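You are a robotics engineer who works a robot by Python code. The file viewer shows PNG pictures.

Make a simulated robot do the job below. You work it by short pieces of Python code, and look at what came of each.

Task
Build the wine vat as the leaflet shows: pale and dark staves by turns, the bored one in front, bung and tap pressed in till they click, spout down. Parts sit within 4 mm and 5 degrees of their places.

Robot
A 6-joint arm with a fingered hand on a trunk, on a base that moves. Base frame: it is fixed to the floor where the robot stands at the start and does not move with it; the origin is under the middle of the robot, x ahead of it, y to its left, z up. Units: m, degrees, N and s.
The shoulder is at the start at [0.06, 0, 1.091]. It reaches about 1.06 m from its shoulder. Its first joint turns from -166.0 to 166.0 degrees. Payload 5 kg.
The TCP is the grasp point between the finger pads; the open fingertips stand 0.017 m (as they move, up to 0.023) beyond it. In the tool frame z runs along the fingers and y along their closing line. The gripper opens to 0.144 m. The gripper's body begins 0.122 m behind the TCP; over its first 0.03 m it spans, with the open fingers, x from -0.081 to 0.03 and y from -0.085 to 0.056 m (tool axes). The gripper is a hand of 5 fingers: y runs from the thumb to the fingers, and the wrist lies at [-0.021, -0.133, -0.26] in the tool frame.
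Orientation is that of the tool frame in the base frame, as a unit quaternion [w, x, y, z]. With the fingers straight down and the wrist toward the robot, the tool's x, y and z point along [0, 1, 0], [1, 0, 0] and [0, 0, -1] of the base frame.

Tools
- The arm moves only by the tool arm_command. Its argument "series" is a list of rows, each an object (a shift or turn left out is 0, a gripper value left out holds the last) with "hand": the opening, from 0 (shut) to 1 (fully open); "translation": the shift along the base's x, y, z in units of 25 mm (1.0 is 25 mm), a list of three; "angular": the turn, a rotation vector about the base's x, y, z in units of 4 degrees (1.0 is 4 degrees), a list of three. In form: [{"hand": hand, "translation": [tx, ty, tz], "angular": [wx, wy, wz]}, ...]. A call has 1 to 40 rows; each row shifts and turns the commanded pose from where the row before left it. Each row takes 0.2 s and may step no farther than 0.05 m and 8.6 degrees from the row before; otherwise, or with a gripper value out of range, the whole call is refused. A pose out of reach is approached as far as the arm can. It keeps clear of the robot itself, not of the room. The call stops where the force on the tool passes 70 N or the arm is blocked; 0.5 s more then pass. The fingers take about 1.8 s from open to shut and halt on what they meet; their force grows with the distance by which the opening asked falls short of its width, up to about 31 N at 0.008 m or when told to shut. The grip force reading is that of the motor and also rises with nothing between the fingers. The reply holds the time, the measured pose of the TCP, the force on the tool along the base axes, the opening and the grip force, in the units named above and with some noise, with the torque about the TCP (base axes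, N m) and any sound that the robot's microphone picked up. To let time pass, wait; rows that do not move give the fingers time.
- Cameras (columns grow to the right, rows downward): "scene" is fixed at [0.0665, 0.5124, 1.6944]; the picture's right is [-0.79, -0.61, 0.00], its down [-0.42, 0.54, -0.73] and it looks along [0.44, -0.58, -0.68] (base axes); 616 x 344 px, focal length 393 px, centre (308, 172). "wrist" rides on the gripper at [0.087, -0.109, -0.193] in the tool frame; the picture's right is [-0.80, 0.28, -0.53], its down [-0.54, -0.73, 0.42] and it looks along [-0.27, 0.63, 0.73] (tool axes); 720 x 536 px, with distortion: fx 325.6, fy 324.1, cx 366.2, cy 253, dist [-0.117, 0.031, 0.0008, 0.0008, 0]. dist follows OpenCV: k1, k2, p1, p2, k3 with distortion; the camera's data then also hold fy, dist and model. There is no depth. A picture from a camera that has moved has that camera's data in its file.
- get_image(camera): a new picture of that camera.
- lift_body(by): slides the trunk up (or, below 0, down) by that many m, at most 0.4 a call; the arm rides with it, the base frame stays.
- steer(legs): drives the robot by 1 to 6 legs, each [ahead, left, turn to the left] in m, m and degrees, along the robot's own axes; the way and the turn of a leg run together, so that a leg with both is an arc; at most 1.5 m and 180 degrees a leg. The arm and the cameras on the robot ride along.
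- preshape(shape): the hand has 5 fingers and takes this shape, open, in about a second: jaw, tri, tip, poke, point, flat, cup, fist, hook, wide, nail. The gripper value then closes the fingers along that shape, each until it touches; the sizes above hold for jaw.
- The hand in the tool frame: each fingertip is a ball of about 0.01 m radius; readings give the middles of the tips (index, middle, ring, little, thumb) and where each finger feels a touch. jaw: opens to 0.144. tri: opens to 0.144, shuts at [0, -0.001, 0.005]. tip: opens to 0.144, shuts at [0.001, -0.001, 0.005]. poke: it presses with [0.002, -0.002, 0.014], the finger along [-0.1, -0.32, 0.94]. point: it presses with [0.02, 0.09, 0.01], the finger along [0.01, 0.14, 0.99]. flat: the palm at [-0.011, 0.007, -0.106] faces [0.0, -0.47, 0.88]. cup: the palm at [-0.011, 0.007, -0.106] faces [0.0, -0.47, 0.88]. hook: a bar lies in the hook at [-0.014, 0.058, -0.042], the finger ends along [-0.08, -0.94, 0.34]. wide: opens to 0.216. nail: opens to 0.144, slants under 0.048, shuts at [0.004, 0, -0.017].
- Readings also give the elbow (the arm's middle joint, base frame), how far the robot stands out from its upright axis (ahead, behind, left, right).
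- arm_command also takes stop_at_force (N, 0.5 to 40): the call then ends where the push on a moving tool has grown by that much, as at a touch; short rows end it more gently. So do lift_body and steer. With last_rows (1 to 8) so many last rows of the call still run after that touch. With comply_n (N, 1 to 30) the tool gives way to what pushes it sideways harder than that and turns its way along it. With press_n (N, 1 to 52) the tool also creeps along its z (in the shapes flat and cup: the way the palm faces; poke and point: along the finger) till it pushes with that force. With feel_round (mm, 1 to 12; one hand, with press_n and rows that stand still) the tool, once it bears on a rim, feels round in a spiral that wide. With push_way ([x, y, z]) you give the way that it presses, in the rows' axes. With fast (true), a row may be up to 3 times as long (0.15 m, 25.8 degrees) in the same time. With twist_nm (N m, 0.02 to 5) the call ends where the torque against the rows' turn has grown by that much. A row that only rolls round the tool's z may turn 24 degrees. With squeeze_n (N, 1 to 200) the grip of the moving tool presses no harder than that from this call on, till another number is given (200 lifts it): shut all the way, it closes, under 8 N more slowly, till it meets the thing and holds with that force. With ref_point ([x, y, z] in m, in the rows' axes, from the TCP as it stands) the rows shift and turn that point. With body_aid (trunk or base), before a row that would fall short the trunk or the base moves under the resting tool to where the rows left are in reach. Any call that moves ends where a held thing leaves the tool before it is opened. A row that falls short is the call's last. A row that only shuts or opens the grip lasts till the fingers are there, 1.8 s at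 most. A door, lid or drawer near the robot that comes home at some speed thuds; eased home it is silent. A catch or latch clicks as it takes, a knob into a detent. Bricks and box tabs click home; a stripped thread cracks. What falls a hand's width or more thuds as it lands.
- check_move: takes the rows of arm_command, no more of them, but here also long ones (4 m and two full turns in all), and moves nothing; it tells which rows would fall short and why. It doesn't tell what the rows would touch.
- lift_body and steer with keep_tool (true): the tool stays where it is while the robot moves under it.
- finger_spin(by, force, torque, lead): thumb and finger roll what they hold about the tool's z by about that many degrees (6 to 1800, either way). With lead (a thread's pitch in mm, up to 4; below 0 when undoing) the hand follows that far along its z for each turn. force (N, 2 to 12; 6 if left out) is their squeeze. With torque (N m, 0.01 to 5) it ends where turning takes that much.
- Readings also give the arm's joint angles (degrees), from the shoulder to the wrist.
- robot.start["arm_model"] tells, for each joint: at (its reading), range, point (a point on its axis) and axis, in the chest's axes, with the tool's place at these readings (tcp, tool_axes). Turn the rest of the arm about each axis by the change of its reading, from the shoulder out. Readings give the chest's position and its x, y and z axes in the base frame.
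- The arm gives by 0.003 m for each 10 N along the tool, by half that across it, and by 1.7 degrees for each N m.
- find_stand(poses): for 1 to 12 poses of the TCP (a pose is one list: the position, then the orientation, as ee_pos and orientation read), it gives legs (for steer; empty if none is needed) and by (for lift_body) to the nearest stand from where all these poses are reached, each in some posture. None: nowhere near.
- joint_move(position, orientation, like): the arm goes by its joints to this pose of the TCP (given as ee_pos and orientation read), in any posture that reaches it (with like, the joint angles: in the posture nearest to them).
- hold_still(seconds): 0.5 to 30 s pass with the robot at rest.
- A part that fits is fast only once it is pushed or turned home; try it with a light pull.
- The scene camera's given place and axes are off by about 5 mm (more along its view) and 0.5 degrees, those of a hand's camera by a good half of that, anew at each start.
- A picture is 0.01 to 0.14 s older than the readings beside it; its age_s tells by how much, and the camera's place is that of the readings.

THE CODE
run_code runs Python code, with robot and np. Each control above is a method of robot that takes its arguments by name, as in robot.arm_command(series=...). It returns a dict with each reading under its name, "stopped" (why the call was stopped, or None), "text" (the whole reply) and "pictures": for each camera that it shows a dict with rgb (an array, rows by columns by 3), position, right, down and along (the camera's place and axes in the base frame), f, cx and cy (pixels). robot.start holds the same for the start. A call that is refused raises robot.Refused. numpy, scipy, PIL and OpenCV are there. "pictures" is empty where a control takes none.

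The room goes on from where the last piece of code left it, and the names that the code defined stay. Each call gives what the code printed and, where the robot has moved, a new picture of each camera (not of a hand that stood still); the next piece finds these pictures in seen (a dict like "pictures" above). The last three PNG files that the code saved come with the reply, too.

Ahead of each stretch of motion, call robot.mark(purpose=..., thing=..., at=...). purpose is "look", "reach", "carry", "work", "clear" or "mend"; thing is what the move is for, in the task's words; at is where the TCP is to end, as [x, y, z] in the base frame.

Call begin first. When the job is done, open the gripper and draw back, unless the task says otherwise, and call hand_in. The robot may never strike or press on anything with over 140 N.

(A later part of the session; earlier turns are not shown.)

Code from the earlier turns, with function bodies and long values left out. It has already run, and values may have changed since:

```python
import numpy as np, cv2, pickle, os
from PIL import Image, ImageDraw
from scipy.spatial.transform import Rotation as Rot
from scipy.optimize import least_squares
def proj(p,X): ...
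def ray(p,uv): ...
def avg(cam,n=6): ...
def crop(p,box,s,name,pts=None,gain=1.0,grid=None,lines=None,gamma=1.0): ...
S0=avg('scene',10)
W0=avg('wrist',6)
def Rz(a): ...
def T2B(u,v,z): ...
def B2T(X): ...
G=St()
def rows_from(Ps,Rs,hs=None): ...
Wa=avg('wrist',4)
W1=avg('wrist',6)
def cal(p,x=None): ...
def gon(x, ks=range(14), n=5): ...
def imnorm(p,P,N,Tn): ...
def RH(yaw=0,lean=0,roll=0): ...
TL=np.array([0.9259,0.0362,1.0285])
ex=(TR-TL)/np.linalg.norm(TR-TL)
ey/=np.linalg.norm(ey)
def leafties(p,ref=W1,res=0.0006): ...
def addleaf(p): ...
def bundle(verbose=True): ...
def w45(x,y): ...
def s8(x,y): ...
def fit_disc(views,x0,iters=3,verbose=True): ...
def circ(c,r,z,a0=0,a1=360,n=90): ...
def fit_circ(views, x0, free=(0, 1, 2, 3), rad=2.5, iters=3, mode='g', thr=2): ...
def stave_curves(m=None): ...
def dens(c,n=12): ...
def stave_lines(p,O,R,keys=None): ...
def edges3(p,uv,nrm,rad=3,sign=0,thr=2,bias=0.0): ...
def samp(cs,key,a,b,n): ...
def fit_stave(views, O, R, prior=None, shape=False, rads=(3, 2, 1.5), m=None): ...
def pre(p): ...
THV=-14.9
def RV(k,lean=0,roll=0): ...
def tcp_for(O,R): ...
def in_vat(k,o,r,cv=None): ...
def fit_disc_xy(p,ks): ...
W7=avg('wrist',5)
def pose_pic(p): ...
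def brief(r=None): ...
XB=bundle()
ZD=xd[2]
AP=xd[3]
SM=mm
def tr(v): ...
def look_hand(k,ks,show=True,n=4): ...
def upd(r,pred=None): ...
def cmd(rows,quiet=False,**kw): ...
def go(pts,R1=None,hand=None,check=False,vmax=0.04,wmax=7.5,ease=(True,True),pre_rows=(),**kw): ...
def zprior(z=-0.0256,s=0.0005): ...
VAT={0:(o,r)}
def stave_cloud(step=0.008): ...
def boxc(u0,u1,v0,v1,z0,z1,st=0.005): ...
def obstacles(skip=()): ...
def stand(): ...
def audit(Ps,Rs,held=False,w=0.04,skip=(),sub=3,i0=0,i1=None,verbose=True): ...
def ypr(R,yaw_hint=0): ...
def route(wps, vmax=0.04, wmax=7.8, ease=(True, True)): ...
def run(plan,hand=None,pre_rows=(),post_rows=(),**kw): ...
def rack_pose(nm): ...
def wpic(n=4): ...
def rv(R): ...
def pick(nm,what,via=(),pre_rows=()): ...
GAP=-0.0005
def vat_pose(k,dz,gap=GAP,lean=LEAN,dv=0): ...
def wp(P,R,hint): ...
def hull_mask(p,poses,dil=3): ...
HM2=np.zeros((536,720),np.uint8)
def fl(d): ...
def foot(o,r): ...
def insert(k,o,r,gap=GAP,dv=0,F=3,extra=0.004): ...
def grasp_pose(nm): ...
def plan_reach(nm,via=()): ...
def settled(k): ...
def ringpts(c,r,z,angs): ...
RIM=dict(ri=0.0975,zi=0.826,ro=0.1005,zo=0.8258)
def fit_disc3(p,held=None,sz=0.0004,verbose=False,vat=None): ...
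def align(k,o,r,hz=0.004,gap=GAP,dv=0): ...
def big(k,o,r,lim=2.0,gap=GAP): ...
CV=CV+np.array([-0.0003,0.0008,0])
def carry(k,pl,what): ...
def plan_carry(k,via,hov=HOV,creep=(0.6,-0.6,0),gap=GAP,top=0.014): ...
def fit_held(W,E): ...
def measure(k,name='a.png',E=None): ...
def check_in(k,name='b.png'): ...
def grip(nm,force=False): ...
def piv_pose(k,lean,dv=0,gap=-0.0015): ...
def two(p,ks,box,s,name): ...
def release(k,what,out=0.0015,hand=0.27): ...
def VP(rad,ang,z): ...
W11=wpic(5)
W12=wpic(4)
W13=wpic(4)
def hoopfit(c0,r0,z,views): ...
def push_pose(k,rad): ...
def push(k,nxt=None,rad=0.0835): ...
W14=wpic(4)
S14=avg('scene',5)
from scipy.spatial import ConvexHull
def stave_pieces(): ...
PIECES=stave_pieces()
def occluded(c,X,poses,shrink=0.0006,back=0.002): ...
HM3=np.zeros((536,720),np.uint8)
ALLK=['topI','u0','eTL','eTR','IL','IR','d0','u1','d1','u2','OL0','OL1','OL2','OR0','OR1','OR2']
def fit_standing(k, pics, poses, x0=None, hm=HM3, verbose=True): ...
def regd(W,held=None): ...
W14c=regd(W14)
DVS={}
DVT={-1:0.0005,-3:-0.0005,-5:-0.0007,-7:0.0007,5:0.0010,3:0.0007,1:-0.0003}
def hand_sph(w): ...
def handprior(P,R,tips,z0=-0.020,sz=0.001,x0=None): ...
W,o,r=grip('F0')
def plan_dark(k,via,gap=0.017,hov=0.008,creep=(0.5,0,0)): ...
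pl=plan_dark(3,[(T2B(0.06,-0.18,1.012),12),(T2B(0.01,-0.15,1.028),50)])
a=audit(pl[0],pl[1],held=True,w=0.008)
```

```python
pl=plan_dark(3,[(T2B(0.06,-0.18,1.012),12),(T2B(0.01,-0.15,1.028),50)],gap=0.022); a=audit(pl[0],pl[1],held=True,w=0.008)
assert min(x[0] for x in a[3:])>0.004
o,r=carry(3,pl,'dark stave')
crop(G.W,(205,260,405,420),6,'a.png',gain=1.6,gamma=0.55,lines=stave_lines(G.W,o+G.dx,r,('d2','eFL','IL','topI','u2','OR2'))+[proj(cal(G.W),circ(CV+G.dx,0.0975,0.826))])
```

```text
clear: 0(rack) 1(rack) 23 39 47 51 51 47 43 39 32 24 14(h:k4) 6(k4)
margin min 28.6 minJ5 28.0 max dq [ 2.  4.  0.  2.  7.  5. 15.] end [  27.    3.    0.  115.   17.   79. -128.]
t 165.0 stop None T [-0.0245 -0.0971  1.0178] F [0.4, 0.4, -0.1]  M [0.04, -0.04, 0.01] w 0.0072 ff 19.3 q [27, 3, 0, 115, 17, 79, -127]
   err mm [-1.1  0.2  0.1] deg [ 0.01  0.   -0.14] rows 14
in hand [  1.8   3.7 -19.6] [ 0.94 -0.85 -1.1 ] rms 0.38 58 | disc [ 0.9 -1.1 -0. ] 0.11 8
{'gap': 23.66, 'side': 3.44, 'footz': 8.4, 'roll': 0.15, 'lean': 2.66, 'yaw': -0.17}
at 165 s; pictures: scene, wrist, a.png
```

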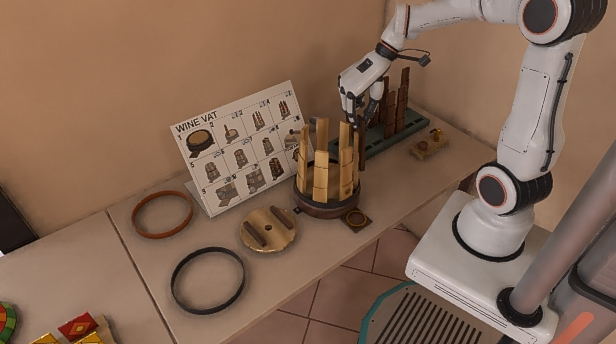

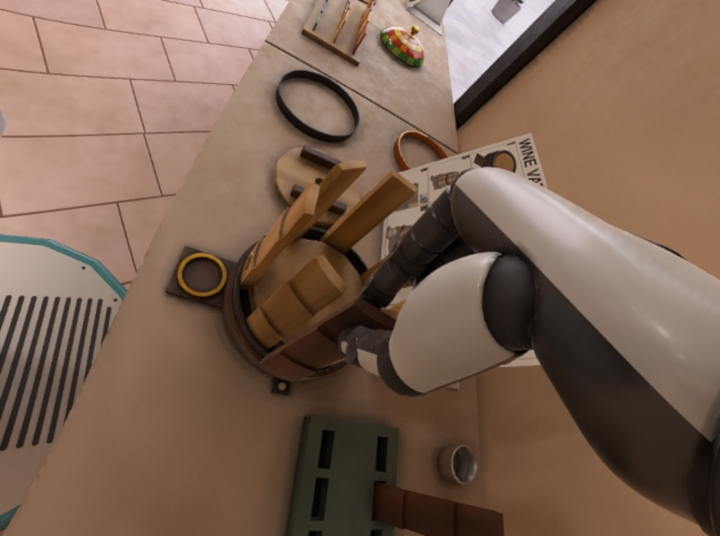

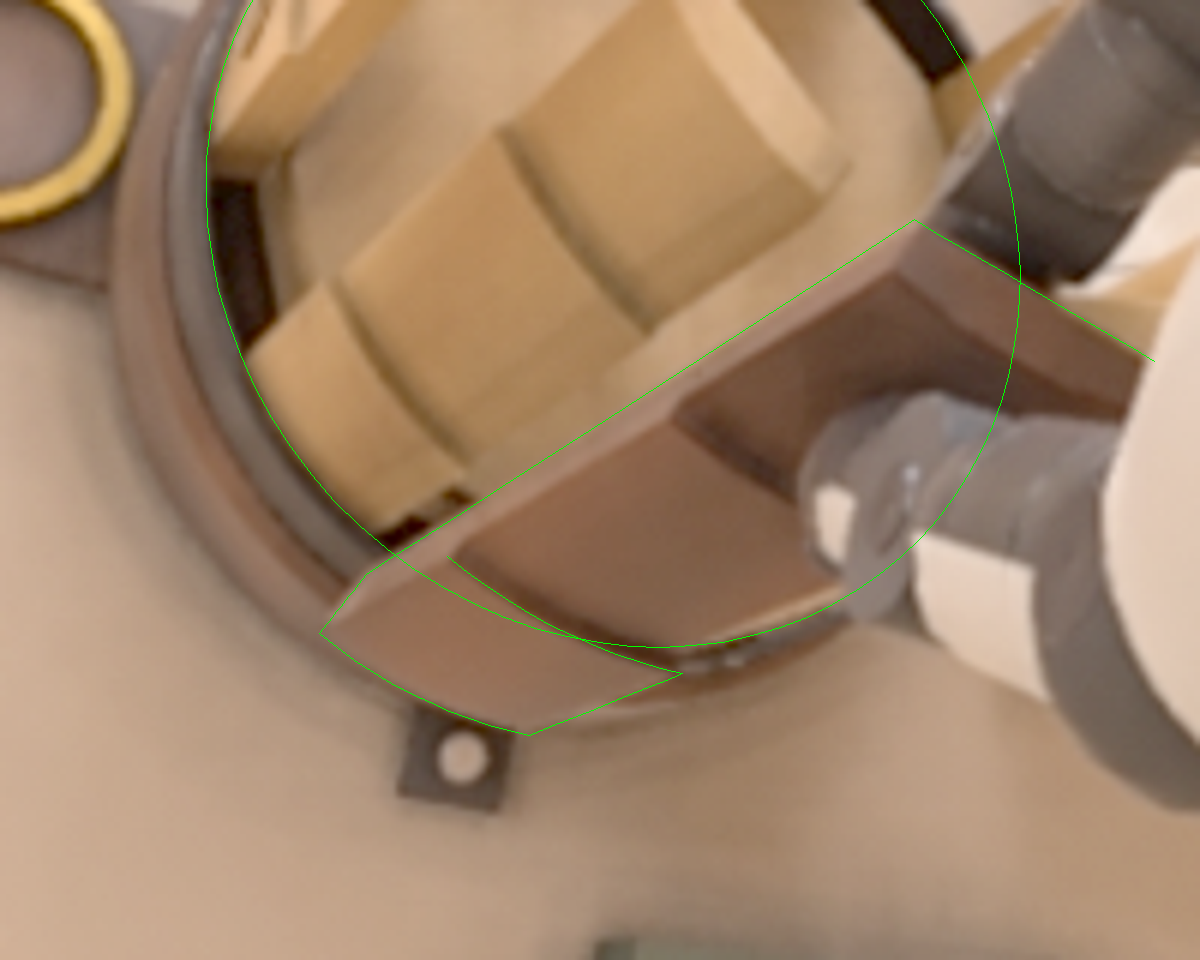

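```python
order=[0,-2,-4,-6,-8,4,2]
REG={}
for nm,w,nv in (('W1',W1,0),('W7',W7,0),('m2',G.Whov[-2],1),('m4',G.Whov[-4],2),('m6',G.Whov[-6],3),('m8',G.Whov[-8],4),('p4',G.Whov[4],5)):
    P,R=pose_pic(w); held=None if w is W1 else (P+R@np.array([0,0.001,-0.0195]),R)
    d=fit_disc3(w,held,vat={j:VAT[j] for j in order[:nv]})[0][:3]; q=dict(w); q['position']=w['position']-d; REG[nm]=q
ims=[]
for nm in ('W7','m4','m8'):
    q=REG[nm]; cam=cal(q)['position']; a0=np.degrees(np.arctan2(*(cam-CV)[1::-1]))
    crop(q,(200,250,330,410),4,'t.png',gain=1.3,gamma=0.6,lines=[proj(cal(q),circ(CV,r_,z_,a0-70,a0+70)) for r_,z_ in ((0.0975,0.826),(0.102,0.803),(0.1085,0.801),(0.1085,0.762))]); ims.append(Image.open('t.png').copy())
im=Image.new('RGB',(1560,640)); [im.paste(a,(520*i,0)) for i,a in enumerate(ims)]; im.save('a.png'); os.remove('t.png')
```

```text
at 165 s; pictures: a.png
```

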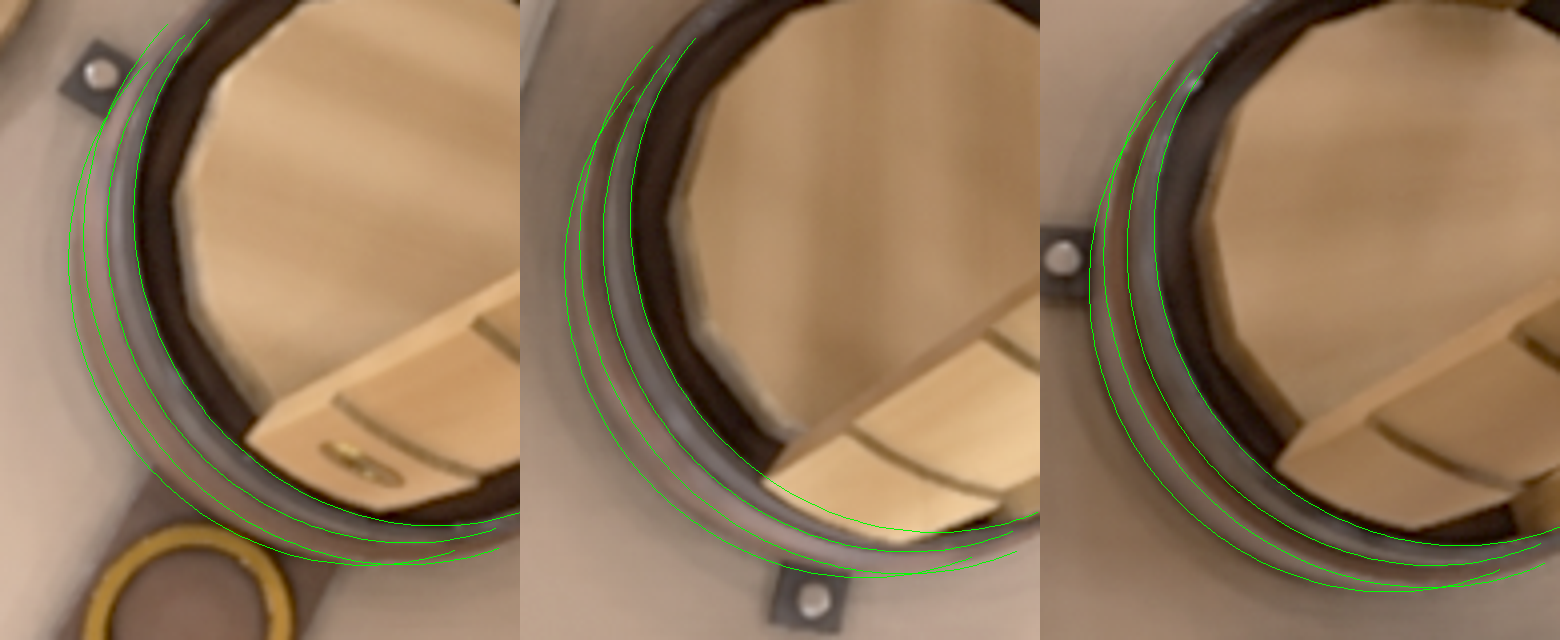

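```python
def fit_small(pics,x0,sg,rads=(2.5,1.5,1.2),mode=None,arc=None):
    x=np.array(x0,float); ang=np.arange(0,360,20.)
    for rad in rads:
        obs=[]
        for p in pics:
            q=cal(p); P,N,Tn=ringpts(x,x[3],x[2],ang); uv,n=imnorm(q,P,N,Tn); e,ok,g=edges3(p,uv,n,rad=rad,sign=sg,thr=8); obs.append((q,N[ok],e[ok],n[ok]))
        s=least_squares(lambda x:np.concatenate([((proj(q,x[:3]+N*x[3])-e)*n).sum(1) for q,N,e,n in obs if len(N)]),x,x_scale=.001,loss='soft_l1',f_scale=0.3); x=s.x
    print(B2T(x[:3]),x[3].round(4),'rms',np.sqrt(np.mean(s.fun**2)).round(2),len(s.fun)); return x
SL=fit_small([REG[k] for k in ('W7','m2','m4')],np.r_[XB['screwL'],0.0045],-1)
SR=fit_small([REG[k] for k in ('m6','m8','p4')],np.r_[XB['screwR'],0.0045],-1)
RG=fit_small([REG[k] for k in ('W1','W7','m2','p4')],np.r_[XB['ring'],0.0335],-1)
def base_occ(c,X):
    # hidden by the base or its hoop?
    t=np.linspace(0,0.35,30)[:,None,None]; Q=X[None]+(c-X)[None]*t; rr=np.linalg.norm(Q[...,:2]-CV[:2],axis=2)
    return (((rr<0.1095)&(Q[...,2]<0.803))|((rr<0.103)&(Q[...,2]<0.828))).any(0)
def fit_disc3(p,held=None,sz=0.0004,verbose=False,vat=None):
    poses=list((VAT if vat is None else vat).values())+([held] if held else []); q=cal(p); cam=q['position']
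    x=np.array([CV[0],CV[1],ZD,AP,THV]); d=np.zeros(3); ang=np.arange(0,360,3.)
    m=hull_mask(p,poses)
    def free(P):
        ii=np.clip(proj(q,P).round().astype(int),0,[719,535]); return m[ii[:,1],ii[:,0]]==0
    P1,N1,T1=gon(x,n=7); f1=(((cam-P1)*N1).sum(1)/(cam[2]-ZD)<-0.07)&free(P1)
    P2,N2,T2=ringpts(CV,RIM['ri'],RIM['zi'],ang); f2=((cam-P2)*N2).sum(1)/(cam[2]-ZD)>0.0
    kk=np.round((ang-180-THV)/(360/14)); off=np.abs((ang-180-THV)-kk*360/14); kk=kk.astype(int)%14
    have={k%14 for k in (VAT if vat is None else vat)}
    pale=np.array([k in have and k%2==0 for k in kk])&(off<9); empty=np.array([k not in have for k in kk])&free(P2)
    if held: hm=hull_mask(p,[held],3); ii=np.clip(proj(q,P2).round().astype(int),0,[719,535]); pale&=hm[ii[:,1],ii[:,0]]==0
    pale&=((cam-P2)*N2).sum(1)/(cam[2]-ZD)>0.03
    sets=[(P1[f1],N1[f1],T1[f1],-1,6,1.0),(P2[f2&empty],N2[f2&empty],T2[f2&empty],1,3,0.6),(P2[pale],N2[pale],T2[pale],-1,6,0.35)]
    for c,st,wt in ((SL,24,0.7),(SR,24,0.7),(RG,12,0.5)):
        P,N,Tn=ringpts(c,c[3],c[2],np.arange(0,360,st)); f=~base_occ(cam,P+N*0.003)&free(P); sets.append((P[f],N[f],Tn[f],-1,8,wt))
    for rad in (3,2,1.5):
        obs=[]
        for P,N,Tn,sg,thr,wt in sets:
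            if not len(P): obs.append((P,P[:,:2],P[:,:2],wt)); continue
            uv,n=imnorm(q,P+d,N,Tn); e,ok,g=edges3(p,uv,n,rad=rad if sg<0 else min(rad,2),sign=sg,thr=thr)
            ii=np.clip(uv.round().astype(int),0,[719,535]); ok&=HM2[ii[:,1],ii[:,0]]==0; obs.append((P[ok],e[ok],n[ok],wt))
        res=lambda y:[wt*((proj(q,P+y)-e)*n).sum(1) if len(P) else np.zeros(0) for P,e,n,wt in obs]
        s=least_squares(lambda y:np.concatenate(res(y)+[y/np.array([0.003,0.003,sz])*0.6]),d,x_scale=.001,loss='soft_l1',f_scale=0.3); d=s.x
    if verbose: print([(len(a),round(float(a.mean()/o[3]),2),round(float(a.std()/o[3]),2)) if len(a) else 0 for a,o in zip(res(d),obs)])
    return np.r_[d,0,0],float(np.sqrt(np.mean(s.fun**2))),sum(len(a[0]) for a in obs),np.concatenate([a[1] for a in obs])
for nm,nv in (('W7',0),('m2',1),('m4',2),('m6',3),('m8',4),('p4',5)):
    w=REG[nm]; P,R=pose_pic(w); print(nm,(fit_disc3(w,(P+R@np.array([0,0.001,-0.0195]),R),verbose=True,vat={j:VAT[j] for j in order[:nv]})[0][:3]*1e3).round(1))
print((fit_disc3(W14,None,verbose=True)[0][:3]*1e3).round(1))
print((fit_disc3(G.W,(o+G.dx,r),verbose=True)[0][:3]*1e3).round(1))
o,r=measure(3)
```

```text
[-0.0008  0.1172  0.7687] 0.0049 rms 0.17 54
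[-0.002  -0.1178  0.7697] 0.0049 rms 0.28 52
[-0.1427  0.      0.7719] 0.031 rms 0.3 72
[(29, -0.02, 0.15), (24, 0.16, 0.21), 0, (12, -0.08, 0.17), 0, (27, -0.06, 0.16)]
W7 [-0.   0.1 -0. ]
[(30, 0.07, 0.23), (24, 0.04, 0.22), 0, (14, -0.01, 0.1), 0, (24, 0.14, 0.17)]
m2 [ 0.2 -0.3 -0.5]
[(31, 0.06, 0.27), (25, -0.15, 0.27), 0, (14, 0.04, 0.1), 0, 0]
m4 [ 0. -0.  0.]
[(27, 0.05, 0.27), (26, -0.03, 0.15), 0, (6, 0.12, 0.32), (9, 0.02, 0.15), 0]
m6 [-0. -0. -0.]
[(16, 0.03, 0.27), (28, -0.02, 0.29), 0, 0, (15, -0.04, 0.11), (14, -0.21, 0.66)]
m8 [-0.1  0.1  0. ]
[(4, 0.5, 0.11), (34, 0.06, 0.18), 0, 0, (15, -0.04, 0.12), (25, -0.08, 0.26)]
p4 [-0.1  0.1 -0. ]
[(16, 0.12, 0.24), (11, -0.04, 0.36), (6, 0.1, 0.07), (7, -0.24, 0.18), 0, (27, 0.05, 0.14)]
[-0.4  1.3 -0.3]
[(4, 0.42, 0.1), (5, 0.06, 0.07), (12, 0.18, 0.3), 0, (12, -0.02, 0.16), (27, -0.03, 0.24)]
[ 0.8 -0.1 -0.1]
in hand [  1.8   3.6 -19.8] [ 0.91 -0.86 -1.11] rms 0.37 58 | disc [ 0.8 -0.1 -0.1] 0.16 60
{'gap': 24.51, 'side': 2.88, 'footz': 8.7, 'roll': 0.13, 'lean': 2.63, 'yaw': -0.15}
at 165 s; pictures: a.png
```

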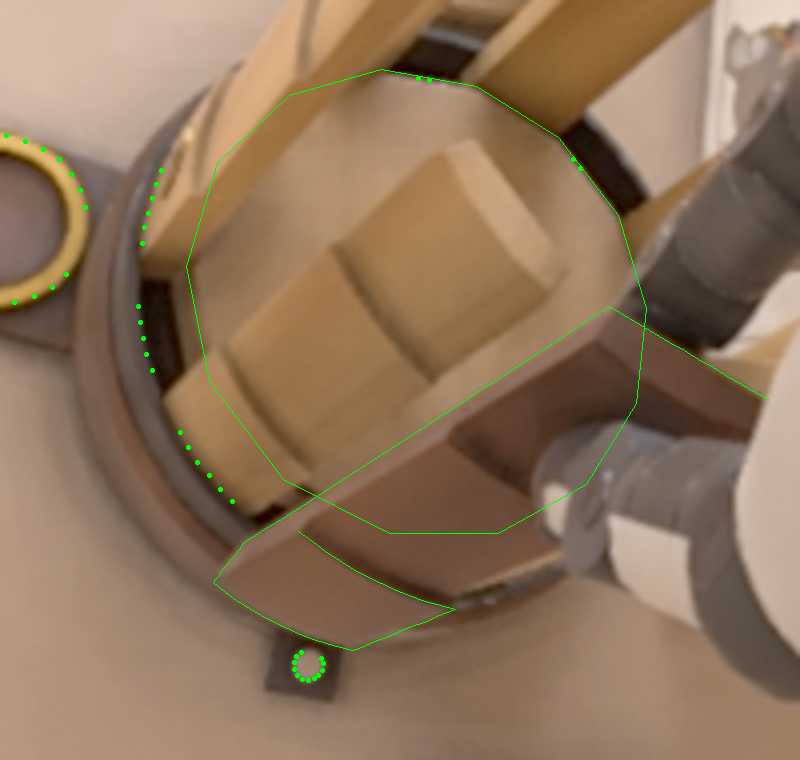

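```python
DL=2.0
def slide_in(k,o,r,hz=0.005,gap=GAP):
    ot,rt=vat_pose(k,hz,gap,dv=DVT[k],lean=DL); M=rt@r.T; Pv=G.P-G.dx
    P1=foot(ot,rt)+M@(Pv-foot(o,r)); d=P1-Pv; w=np.degrees(Rot.from_matrix(M).as_rotvec())/4
    n=Rz(THV+k*360/14)[:,0]; dr=n*(d@n); dl=d-dr
    rows=[{'translation':tr(dr*a+dl*b),'angular':(w*b).tolist()} for a,b in ((0.15,0.6),(0.27,0.4),(0.27,0),(0.2,0),(0.11,0))]
    r_=cmd(rows,quiet=True); print('slide F',r_['contact_force'],r_['stopped'])
    return measure(k)
def insert(k,o,r,gap=GAP,dv=0,F=3,extra=0.004,lean=None):
    fz=foot(o,r)[2]-ZD; ot,rt=vat_pose(k,fz-0.001,gap,dv=dv,lean=lean or DL)
    dR=Rot.from_matrix(rt@r.T).as_rotvec()
    if np.degrees(np.linalg.norm(dR))<0.7: dR*=0
    M=Rot.from_rotvec(dR).as_matrix(); Pv=G.P-G.dx
    P1=foot(ot,rt)+M@(Pv-foot(o,r)); d=P1-Pv; ax=RV(k,2.8)[:,2]; ax2=RV(k,0)[:,2]
    rows=[{'translation':tr(d),'angular':(np.degrees(dR)/4).tolist()},{'translation':tr(ax*0.002)}]
    n=int(np.ceil((fz-0.003+0.0256+extra)/0.004)); rows+=[{'translation':tr((ax if fz-0.003-0.004*i>-0.003 else ax2)*0.004)} for i in range(n)]
    z0=G.P[2]; r_=cmd(rows,quiet=True,stop_at_force=F)
    depth=fz+G.P[2]-z0; print('corr',(Rz(THV+k*360/14).T@d*1e3).round(1),np.degrees(dR).round(1),'| stop',(r_['stopped'] or '')[:18],'foot z %.1f'%(depth*1e3),'F',r_['contact_force'],r_.get('sound',''))
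    return depth
o,r=slide_in(3,o,r)
crop(G.W,(225,280,385,410),6,'a.png',gain=1.6,gamma=0.55,lines=stave_lines(G.W,o+G.dx,r,('d2','eFL','IL','topI','u2','OR2')))
```

```text
slide F [0.1, 0.3, -1.1] None
in hand [  1.8   3.9 -19.8] [ 1.41 -0.62 -1.52] rms 0.33 57 | disc [-0.8 -0.2 -0.1] 0.22 65
{'gap': -0.22, 'side': -0.16, 'footz': 5.6, 'roll': 0.23, 'lean': 2.43, 'yaw': 0.55}
at 166 s; pictures: scene, wrist, a.png
```

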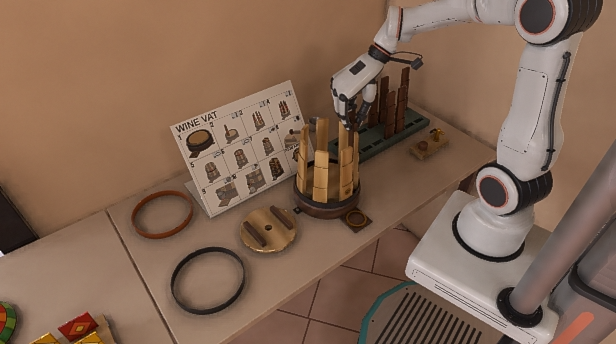

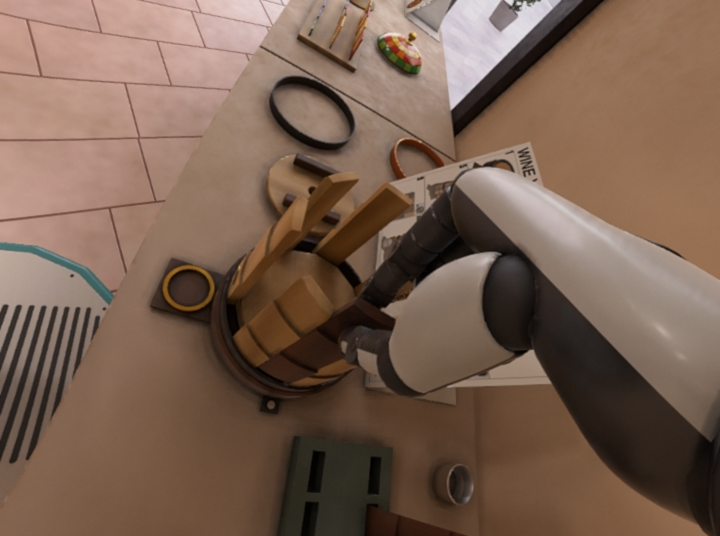

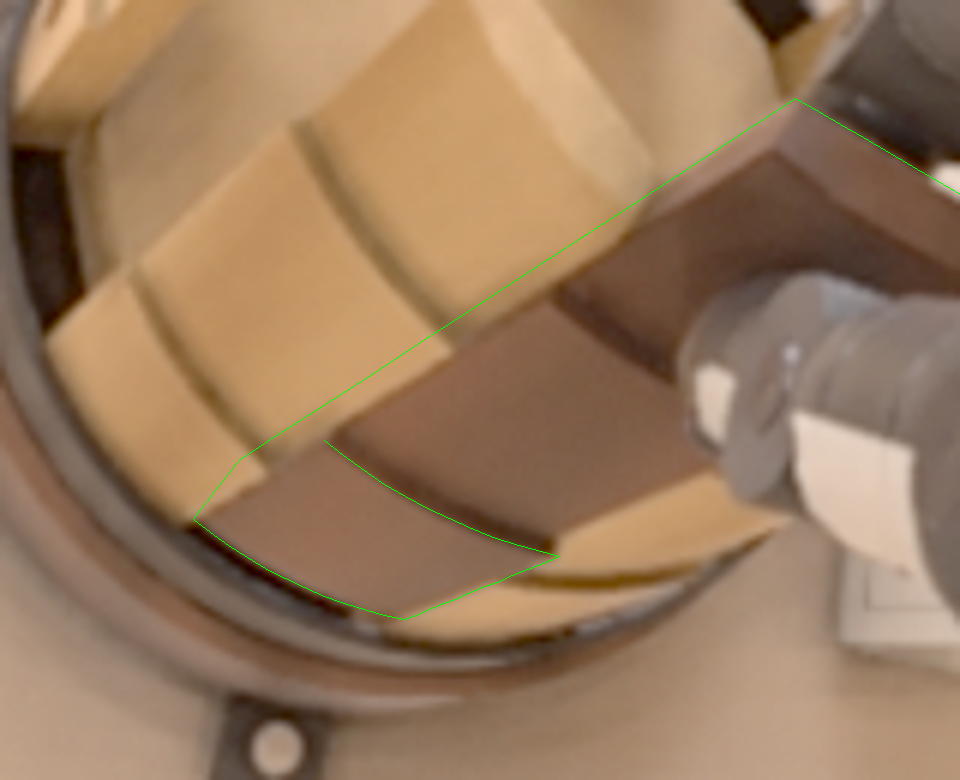

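```python
DARKE=[('topI',0.08,0.6,6,0),('IL',0.02,0.11,3,0),('d0',0.1,0.3,3,-1),('u1',0.1,0.3,3,1),('d1',0.12,0.85,7,-1),('u2',0.12,0.85,7,1),('d2',0.12,0.85,8,0),('OR2',0.15,0.85,6,0),('OR1',0.6,0.92,5,0)]
DARKS=[e for e in DARKE if e[0] not in ('d2','OR2','IL')]+[('OR2',0.1,0.5,4,0)]
def check_in(k,name='b.png'):
    W=wpic(4); o,r,rms,n=fit_held(W,DARKS)
    dx,rms2,n2,e=fit_disc3(W,(o,r)); print('seated?',fl(in_vat(k,o-dx[:3],r)),round(rms,2),'disc',(dx[:3]*1e3).round(1),n2)
    if name: crop(W,(205,220,405,410),4,name,gain=1.5,gamma=0.6)
    return o-dx[:3],r
o,r=measure(3,E=DARKE); os.remove('a.png')
dp=insert(3,o,r,dv=0.0002); o,r=check_in(3)
```

```text
in hand [  1.6   3.8 -19.8] [ 1.38 -0.37 -0.68] rms 0.27 54 | disc [-0.8 -0.2 -0.1] 0.22 64
{'gap': -0.17, 'side': 0.63, 'footz': 5.6, 'roll': 0.48, 'lean': 2.4, 'yaw': -0.3}
corr [ 0.3 -0.4 -1. ] [ 0. -0.  0.] | stop stopped in row 11: foot z -23.5 F [0.5, -0.3, -0.2] 
seated? {'gap': -0.79, 'side': -2.22, 'footz': -23.4, 'roll': -0.12, 'lean': 2.83, 'yaw': -0.19} 0.27 disc [-0.5  0.1 -0.1] 62
at 169 s; pictures: scene, wrist, b.png
```

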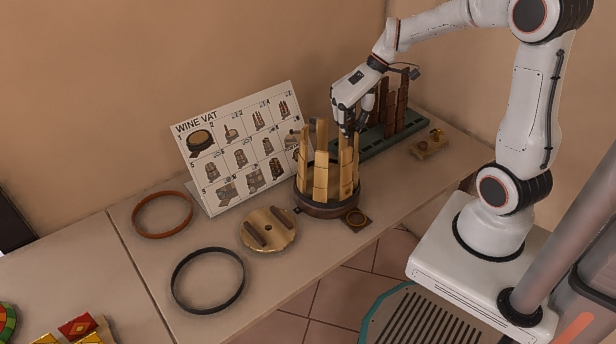

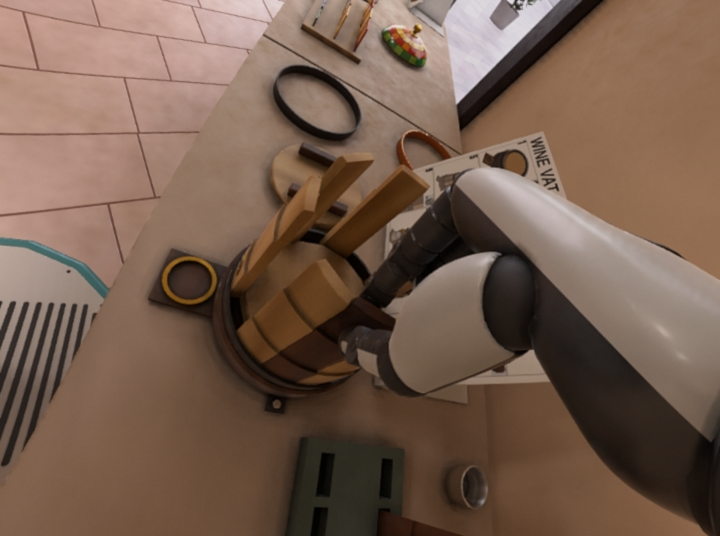

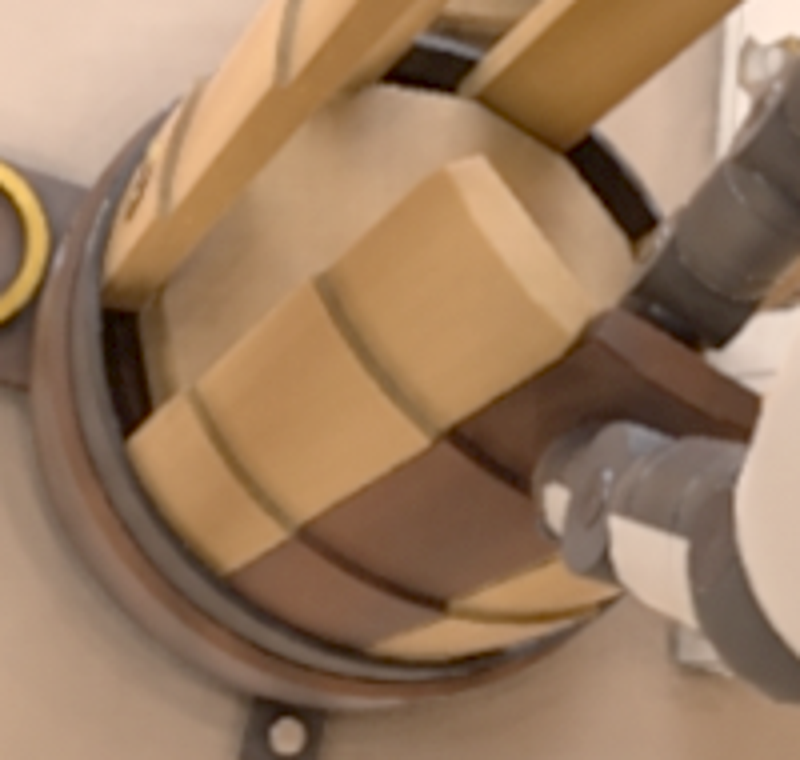

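```python
W15=regd(wpic(4),(o+G.dx,r)); W13c=regd(W13); W11c=regd(W11); W12c=regd(W12)
ZT=0.7615
def fit_hoop(pics,x0,excl=None,rads=(4,2.5,1.5)):
    # x: cx,cy,ztop,ro_top,ri_top,taper ; bottom on the table
    x=np.array(x0,float); ang=np.arange(0,360,4.); t=np.radians(ang); N=np.c_[np.cos(t),np.sin(t),0*t]; Tn=np.c_[-np.sin(t),np.cos(t),0*t]
    def pts(x,kind):
        r_={'to':x[3],'ti':x[4],'bo':x[3]+x[5],'bi':x[4]+x[5]}[kind]; return np.array([x[0],x[1],x[2] if kind[0]=='t' else ZT])+N*r_
    for rad in rads:
        obs=[]
        for p in pics:
            q=cal(p); cam=q['position']
            for kind,sg in (('to',1),('ti',-1),('bo',1),('bi',-1)):
                P=pts(x,kind); f=((cam-P)*N).sum(1)/(cam[2]-P[:,2]); near=kind in ('ti','bo')
                vis=(f>0.12) if near else (f<-0.12)
                # hidden by the leaflet?
                nl=np.cross(ex,ey); tt=((TL-cam)@nl)/((P-cam)@nl); H=cam+(P-cam)*tt[:,None]; a=(H-TL)@ex; b=(H-TL)@ey
                vis&=~((tt<1)&(a>-0.01)&(a<0.43)&(b>-0.01)&(b<0.31))
                uv,n=imnorm(q,P,N,Tn); e,ok,g=edges3(p,uv,n,rad=rad,sign=sg,thr=8); ok&=vis; obs.append((q,kind,ok,e,n,1 if kind[0]=='t' else 0.5))
        s=least_squares(lambda x:np.concatenate([w*((proj(q,pts(x,k))-e)*n).sum(1)[ok] for q,k,ok,e,n,w in obs]+[[(x[5]-0.0008)/0.0003]]),x,x_scale=.001,loss='soft_l1',f_scale=0.3); x=s.x
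    print('hoop',x[:2],B2T(np.r_[x[:2],0])[:2],'top',x[2].round(4),'ro,ri,taper',x[3:].round(4),'rms',np.sqrt(np.mean(s.fun**2)).round(2),len(s.fun)); return x
pics=[S0,Wa,W11c,W13c,W14c,W12c,W15]
HB=fit_hoop(pics,[0.631,0.217,0.777,0.096,0.093,0.001])
HC=fit_hoop(pics,[0.914,0.147,0.777,0.0885,0.0855,0.001])
for nm,p,box,s in (('a.png',Wa,(0,60,310,335),4.5),):
    crop(p,box,s,nm,gain=1.3,gamma=0.7,lines=[proj(cal(p),circ(h,h[i],h[2])) for h in (HB,HC) for i in (3,4)])
crop(W0,(150,10,245,85),12,'b.png',gain=1.3,gamma=0.6)
crop(REG['m2'],(0,315,210,500),5,'c.png',gain=1.3,gamma=0.6,grid=20)
```

```text
reg [-0.6  0.1 -0.1] 0.2 62
reg [ 1.4 -0.7 -0.8] 0.21 58
reg [-0.8  0.3 -0.3] 0.24 70
reg [-1.   0.1 -0.1] 0.2 65
hoop [0.6215 0.2234] [-0.054   0.4512] top 0.7814 ro,ri,taper [0.0956 0.0939 0.0002] rms 0.45 853
hoop [0.9052 0.1535] [0.2381 0.4557] top 0.7842 ro,ri,taper [0.0877 0.0887 0.0007] rms 0.45 666
at 169 s; pictures: a.png, b.png, c.png
```

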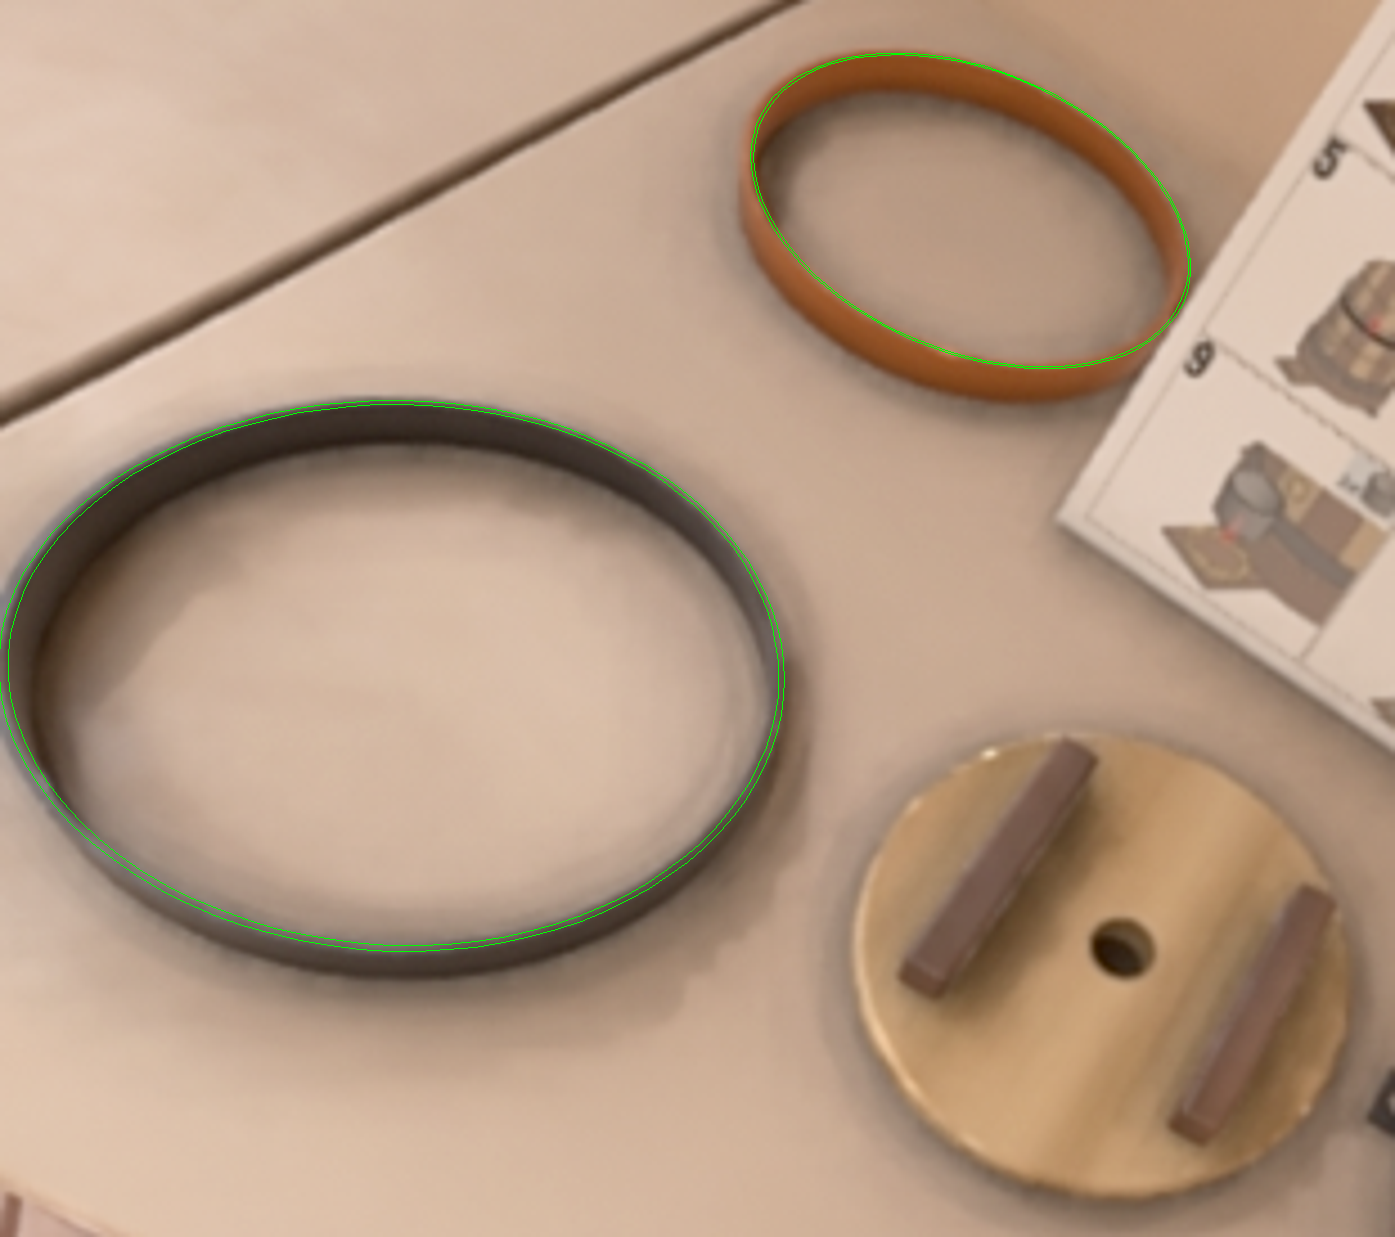

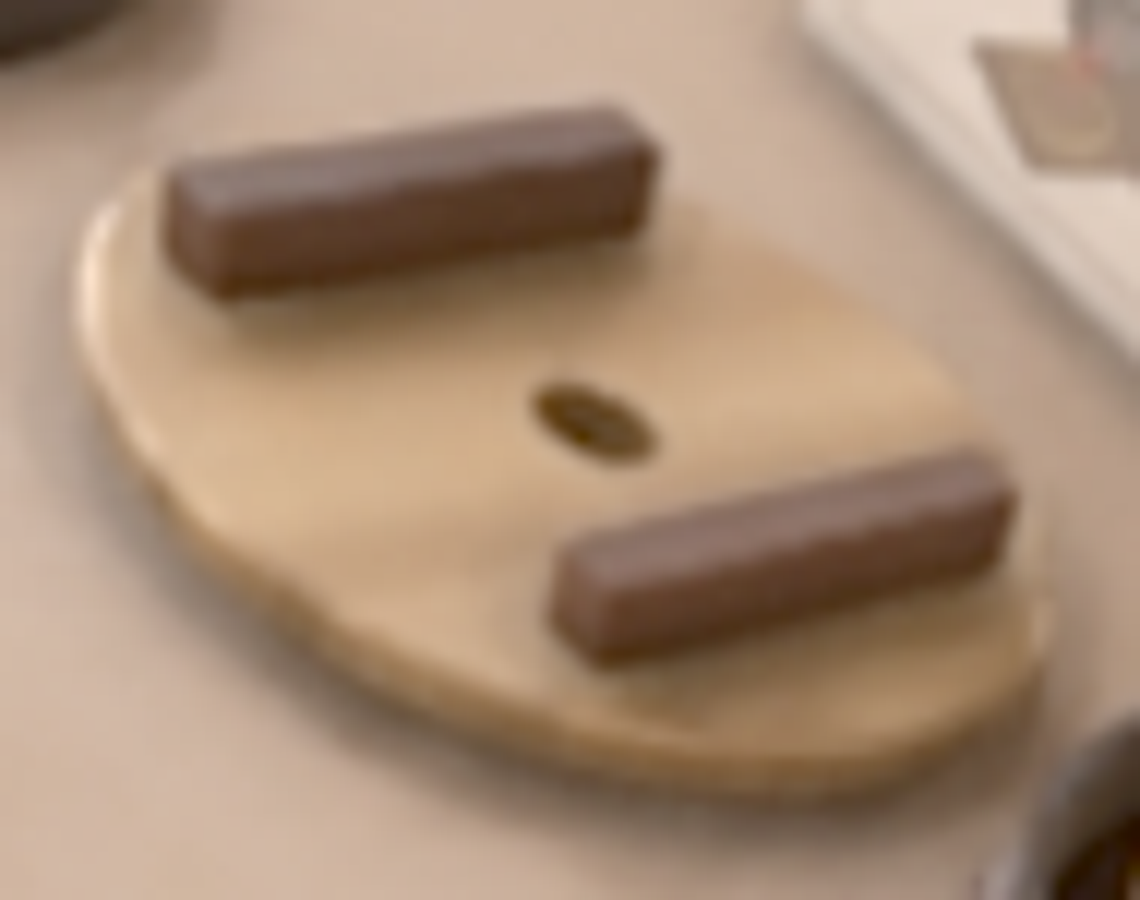

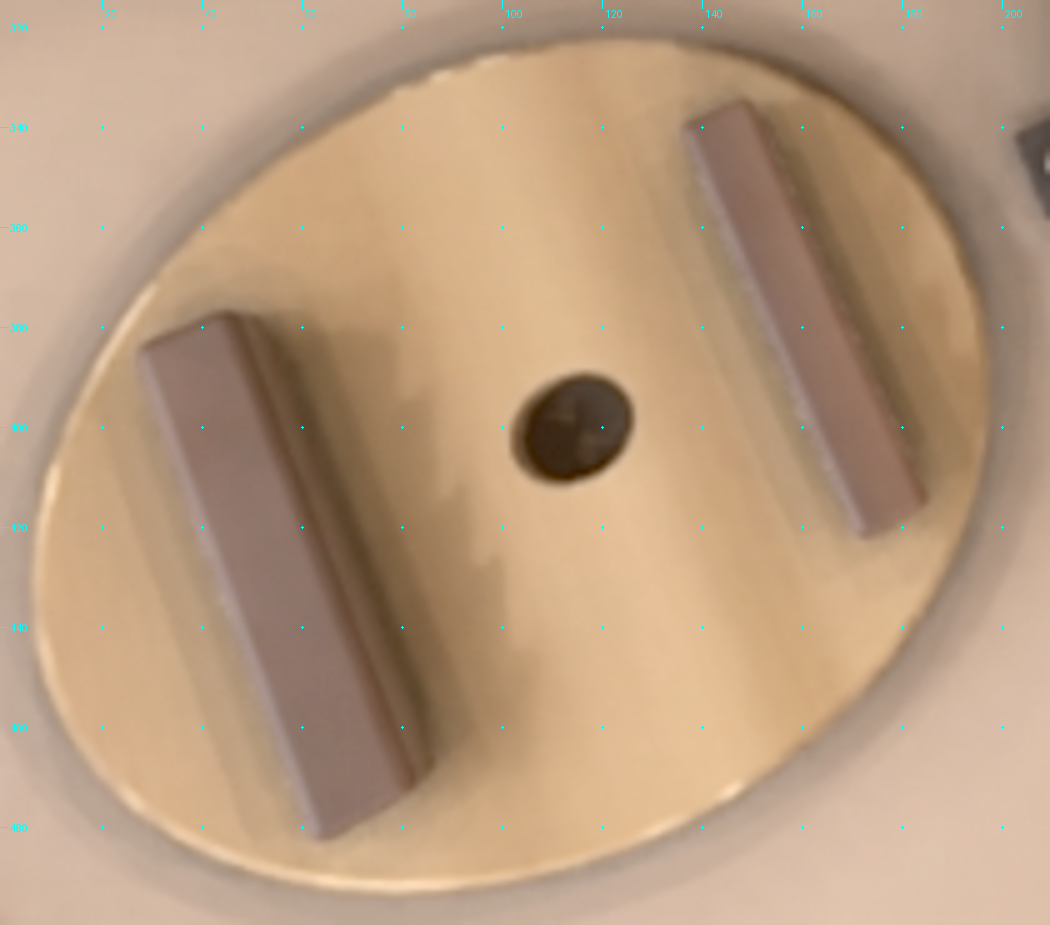

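```python
def release(k,what,o,r,rad=0.0825):
    VAT[k]=piv_pose(k,2.2,dv=DVT[k]+0.001)
    n=-Rz(THV+k*360/14)[:,0]; out=float(np.clip(rad-(o-CV)@n,0.004,0.013))
    robot.mark(purpose='work',thing=what,at=(G.P+n*out).tolist())
    r_=cmd([{'translation':tr(n*out*f)} for f in (0.4,0.35,0.25)]+[{}],quiet=True); print('lever',round(out*1e3,1),r_['contact_force'])
    robot.mark(purpose='clear',thing=what,at=(G.P-G.R[:,2]*0.04).tolist())
    cmd([{'hand':0.12},{'hand':0.2},{'hand':0.28}],quiet=True)
    return [(G.P+np.array([0,0,0.042])-n*0.004,)+tuple(ypr(G.R,G.yaw))]
def grasp_pose(nm):
    o,r=rack_pose(nm); R=RH(0,5.0); return o+r[:,2]*0.0195-r[:,1]*0.0022+r[:,0]*0.0005,R
def plan_reach(nm,via=()):
    Pg,Rg=grasp_pose(nm); t=B2T(Pg)
    return route(list(via)+[(T2B(t[0]+0.002,t[1]+0.03,1.02),0,5.0,0),(Pg-Rg[:,2]*0.035,0,5.0,0),(Pg,0,5.0,0)])
v=release(3,'dark stave',o,r)
W,o,r=pick('B1','dark stave',v+[(T2B(0.07,-0.15,1.04),45)])
pl=plan_dark(5,[(T2B(0.16,-0.225,1.012),15),(T2B(0.11,-0.15,1.03),85)],gap=0.022,creep=(1.0,0,0)); a=audit(pl[0],pl[1],held=True,w=0.008)
print(robot.check_move(series=rows_from(pl[0],pl[1])[:40])['text'].split('\n')[0])
S=avg('scene',5); two(S,[3,2,4],(290,110,365,160),10,'b.png')
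```

```text
lever 11.2 [0.9, 1.5, 2.1]
reach clear 6 margin 31
Traceback (most recent call last):
  File "code68", line 16, in <module>
    W,o,r=pick('B1','dark stave',v+[(T2B(0.07,-0.15,1.04),45)])
          ~~~~^^^^^^^^^^^^^^^^^^^^^^^^^^^^^^^^^^^^^^^^^^^^^^^^^
  File "code34", line 13, in pick
    assert m>0.006 and mg>0
           ^^^^^^^^^^^^^^^^
AssertionError
at 172 s; pictures: scene, wrist
```

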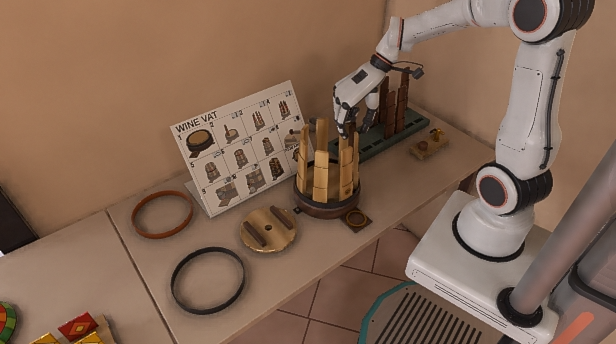

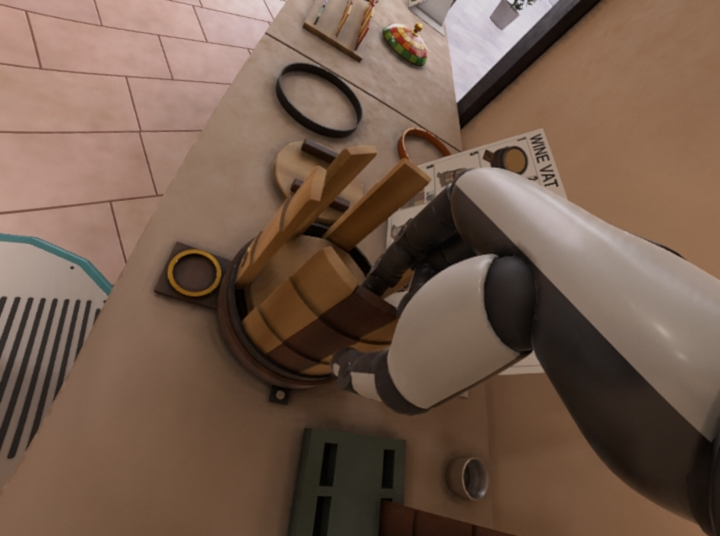

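```python
Wx=regd(wpic(4)); two(Wx,[3,2],(230,230,410,400),5,'a.png')
def pick(nm,what,via=(),pre_rows=()):
    pl=plan_reach(nm,via); a=audit(pl[0],pl[1],verbose=False)
    m=min(x[0] for x in a[2:]); mg=min(x[2] for x in a); print('reach clear',round(a[0][0]*1e3),round(m*1e3),'margin',round(mg))
    assert m>0.006 and mg>0 and min(a[0][0],a[1][0])>0.001
    robot.mark(purpose='reach',thing=what,at=pl[0][-1].tolist())
    r=run(pl,hand=0.27,pre_rows=pre_rows); assert not r['stopped']
    return grip(nm)
W,o,r=pick('B1','dark stave',v+[(T2B(0.07,-0.15,1.04),45)])
pl=plan_dark(5,[(T2B(0.16,-0.225,1.012),15),(T2B(0.11,-0.15,1.03),85)],gap=0.022,creep=(1.0,0,0)); a=audit(pl[0],pl[1],held=True,w=0.008)
print(robot.check_move(series=rows_from(pl[0],pl[1])[:40])['text'].split('\n')[0])
```

```text
reg [-0.5 -0.  -0.1] 0.25 65
reach clear 6 13 margin 31
t 175.7 stop None T [ 0.1702 -0.2453  0.9464] F [1.1, 0.3, -0.3]  M [0.04, 0.02, -0.04] w 0.0381 ff 0.1 q [29, 22, 0, 100, 8, 32, -35]
   err mm [-0.7 -0.7 -0.8] deg [ 0.04  0.04 -0.01] rows 16
before closing: at pads [0.5 3.9 4.5] rot [-0.89 -2.55 -0.8 ] rms 0.53 43
w 0.0055 ff 19.9 [[0.0014, 0.0022, 0.0053], None, None, None, [0.0004, -0.0081, 0.0041]]
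in hand [  1.1   1.9 -20.4] [-1.05 -0.34 -2.53] rms 0.39 42
clear: 1(rack) 1(rack) 24 39 45 49 52 55 57 59 60 61 61 61 61 55 47 34 14(base) 5(k-8)
margin min 0.0 minJ5 34.0 max dq [ 2.  2.  0.  3.  5.  6. 13.] end [  18.   29.    0.   80.  -12.  116. -171.]
every row is in reach
at 178 s; pictures: scene, wrist, a.png
```

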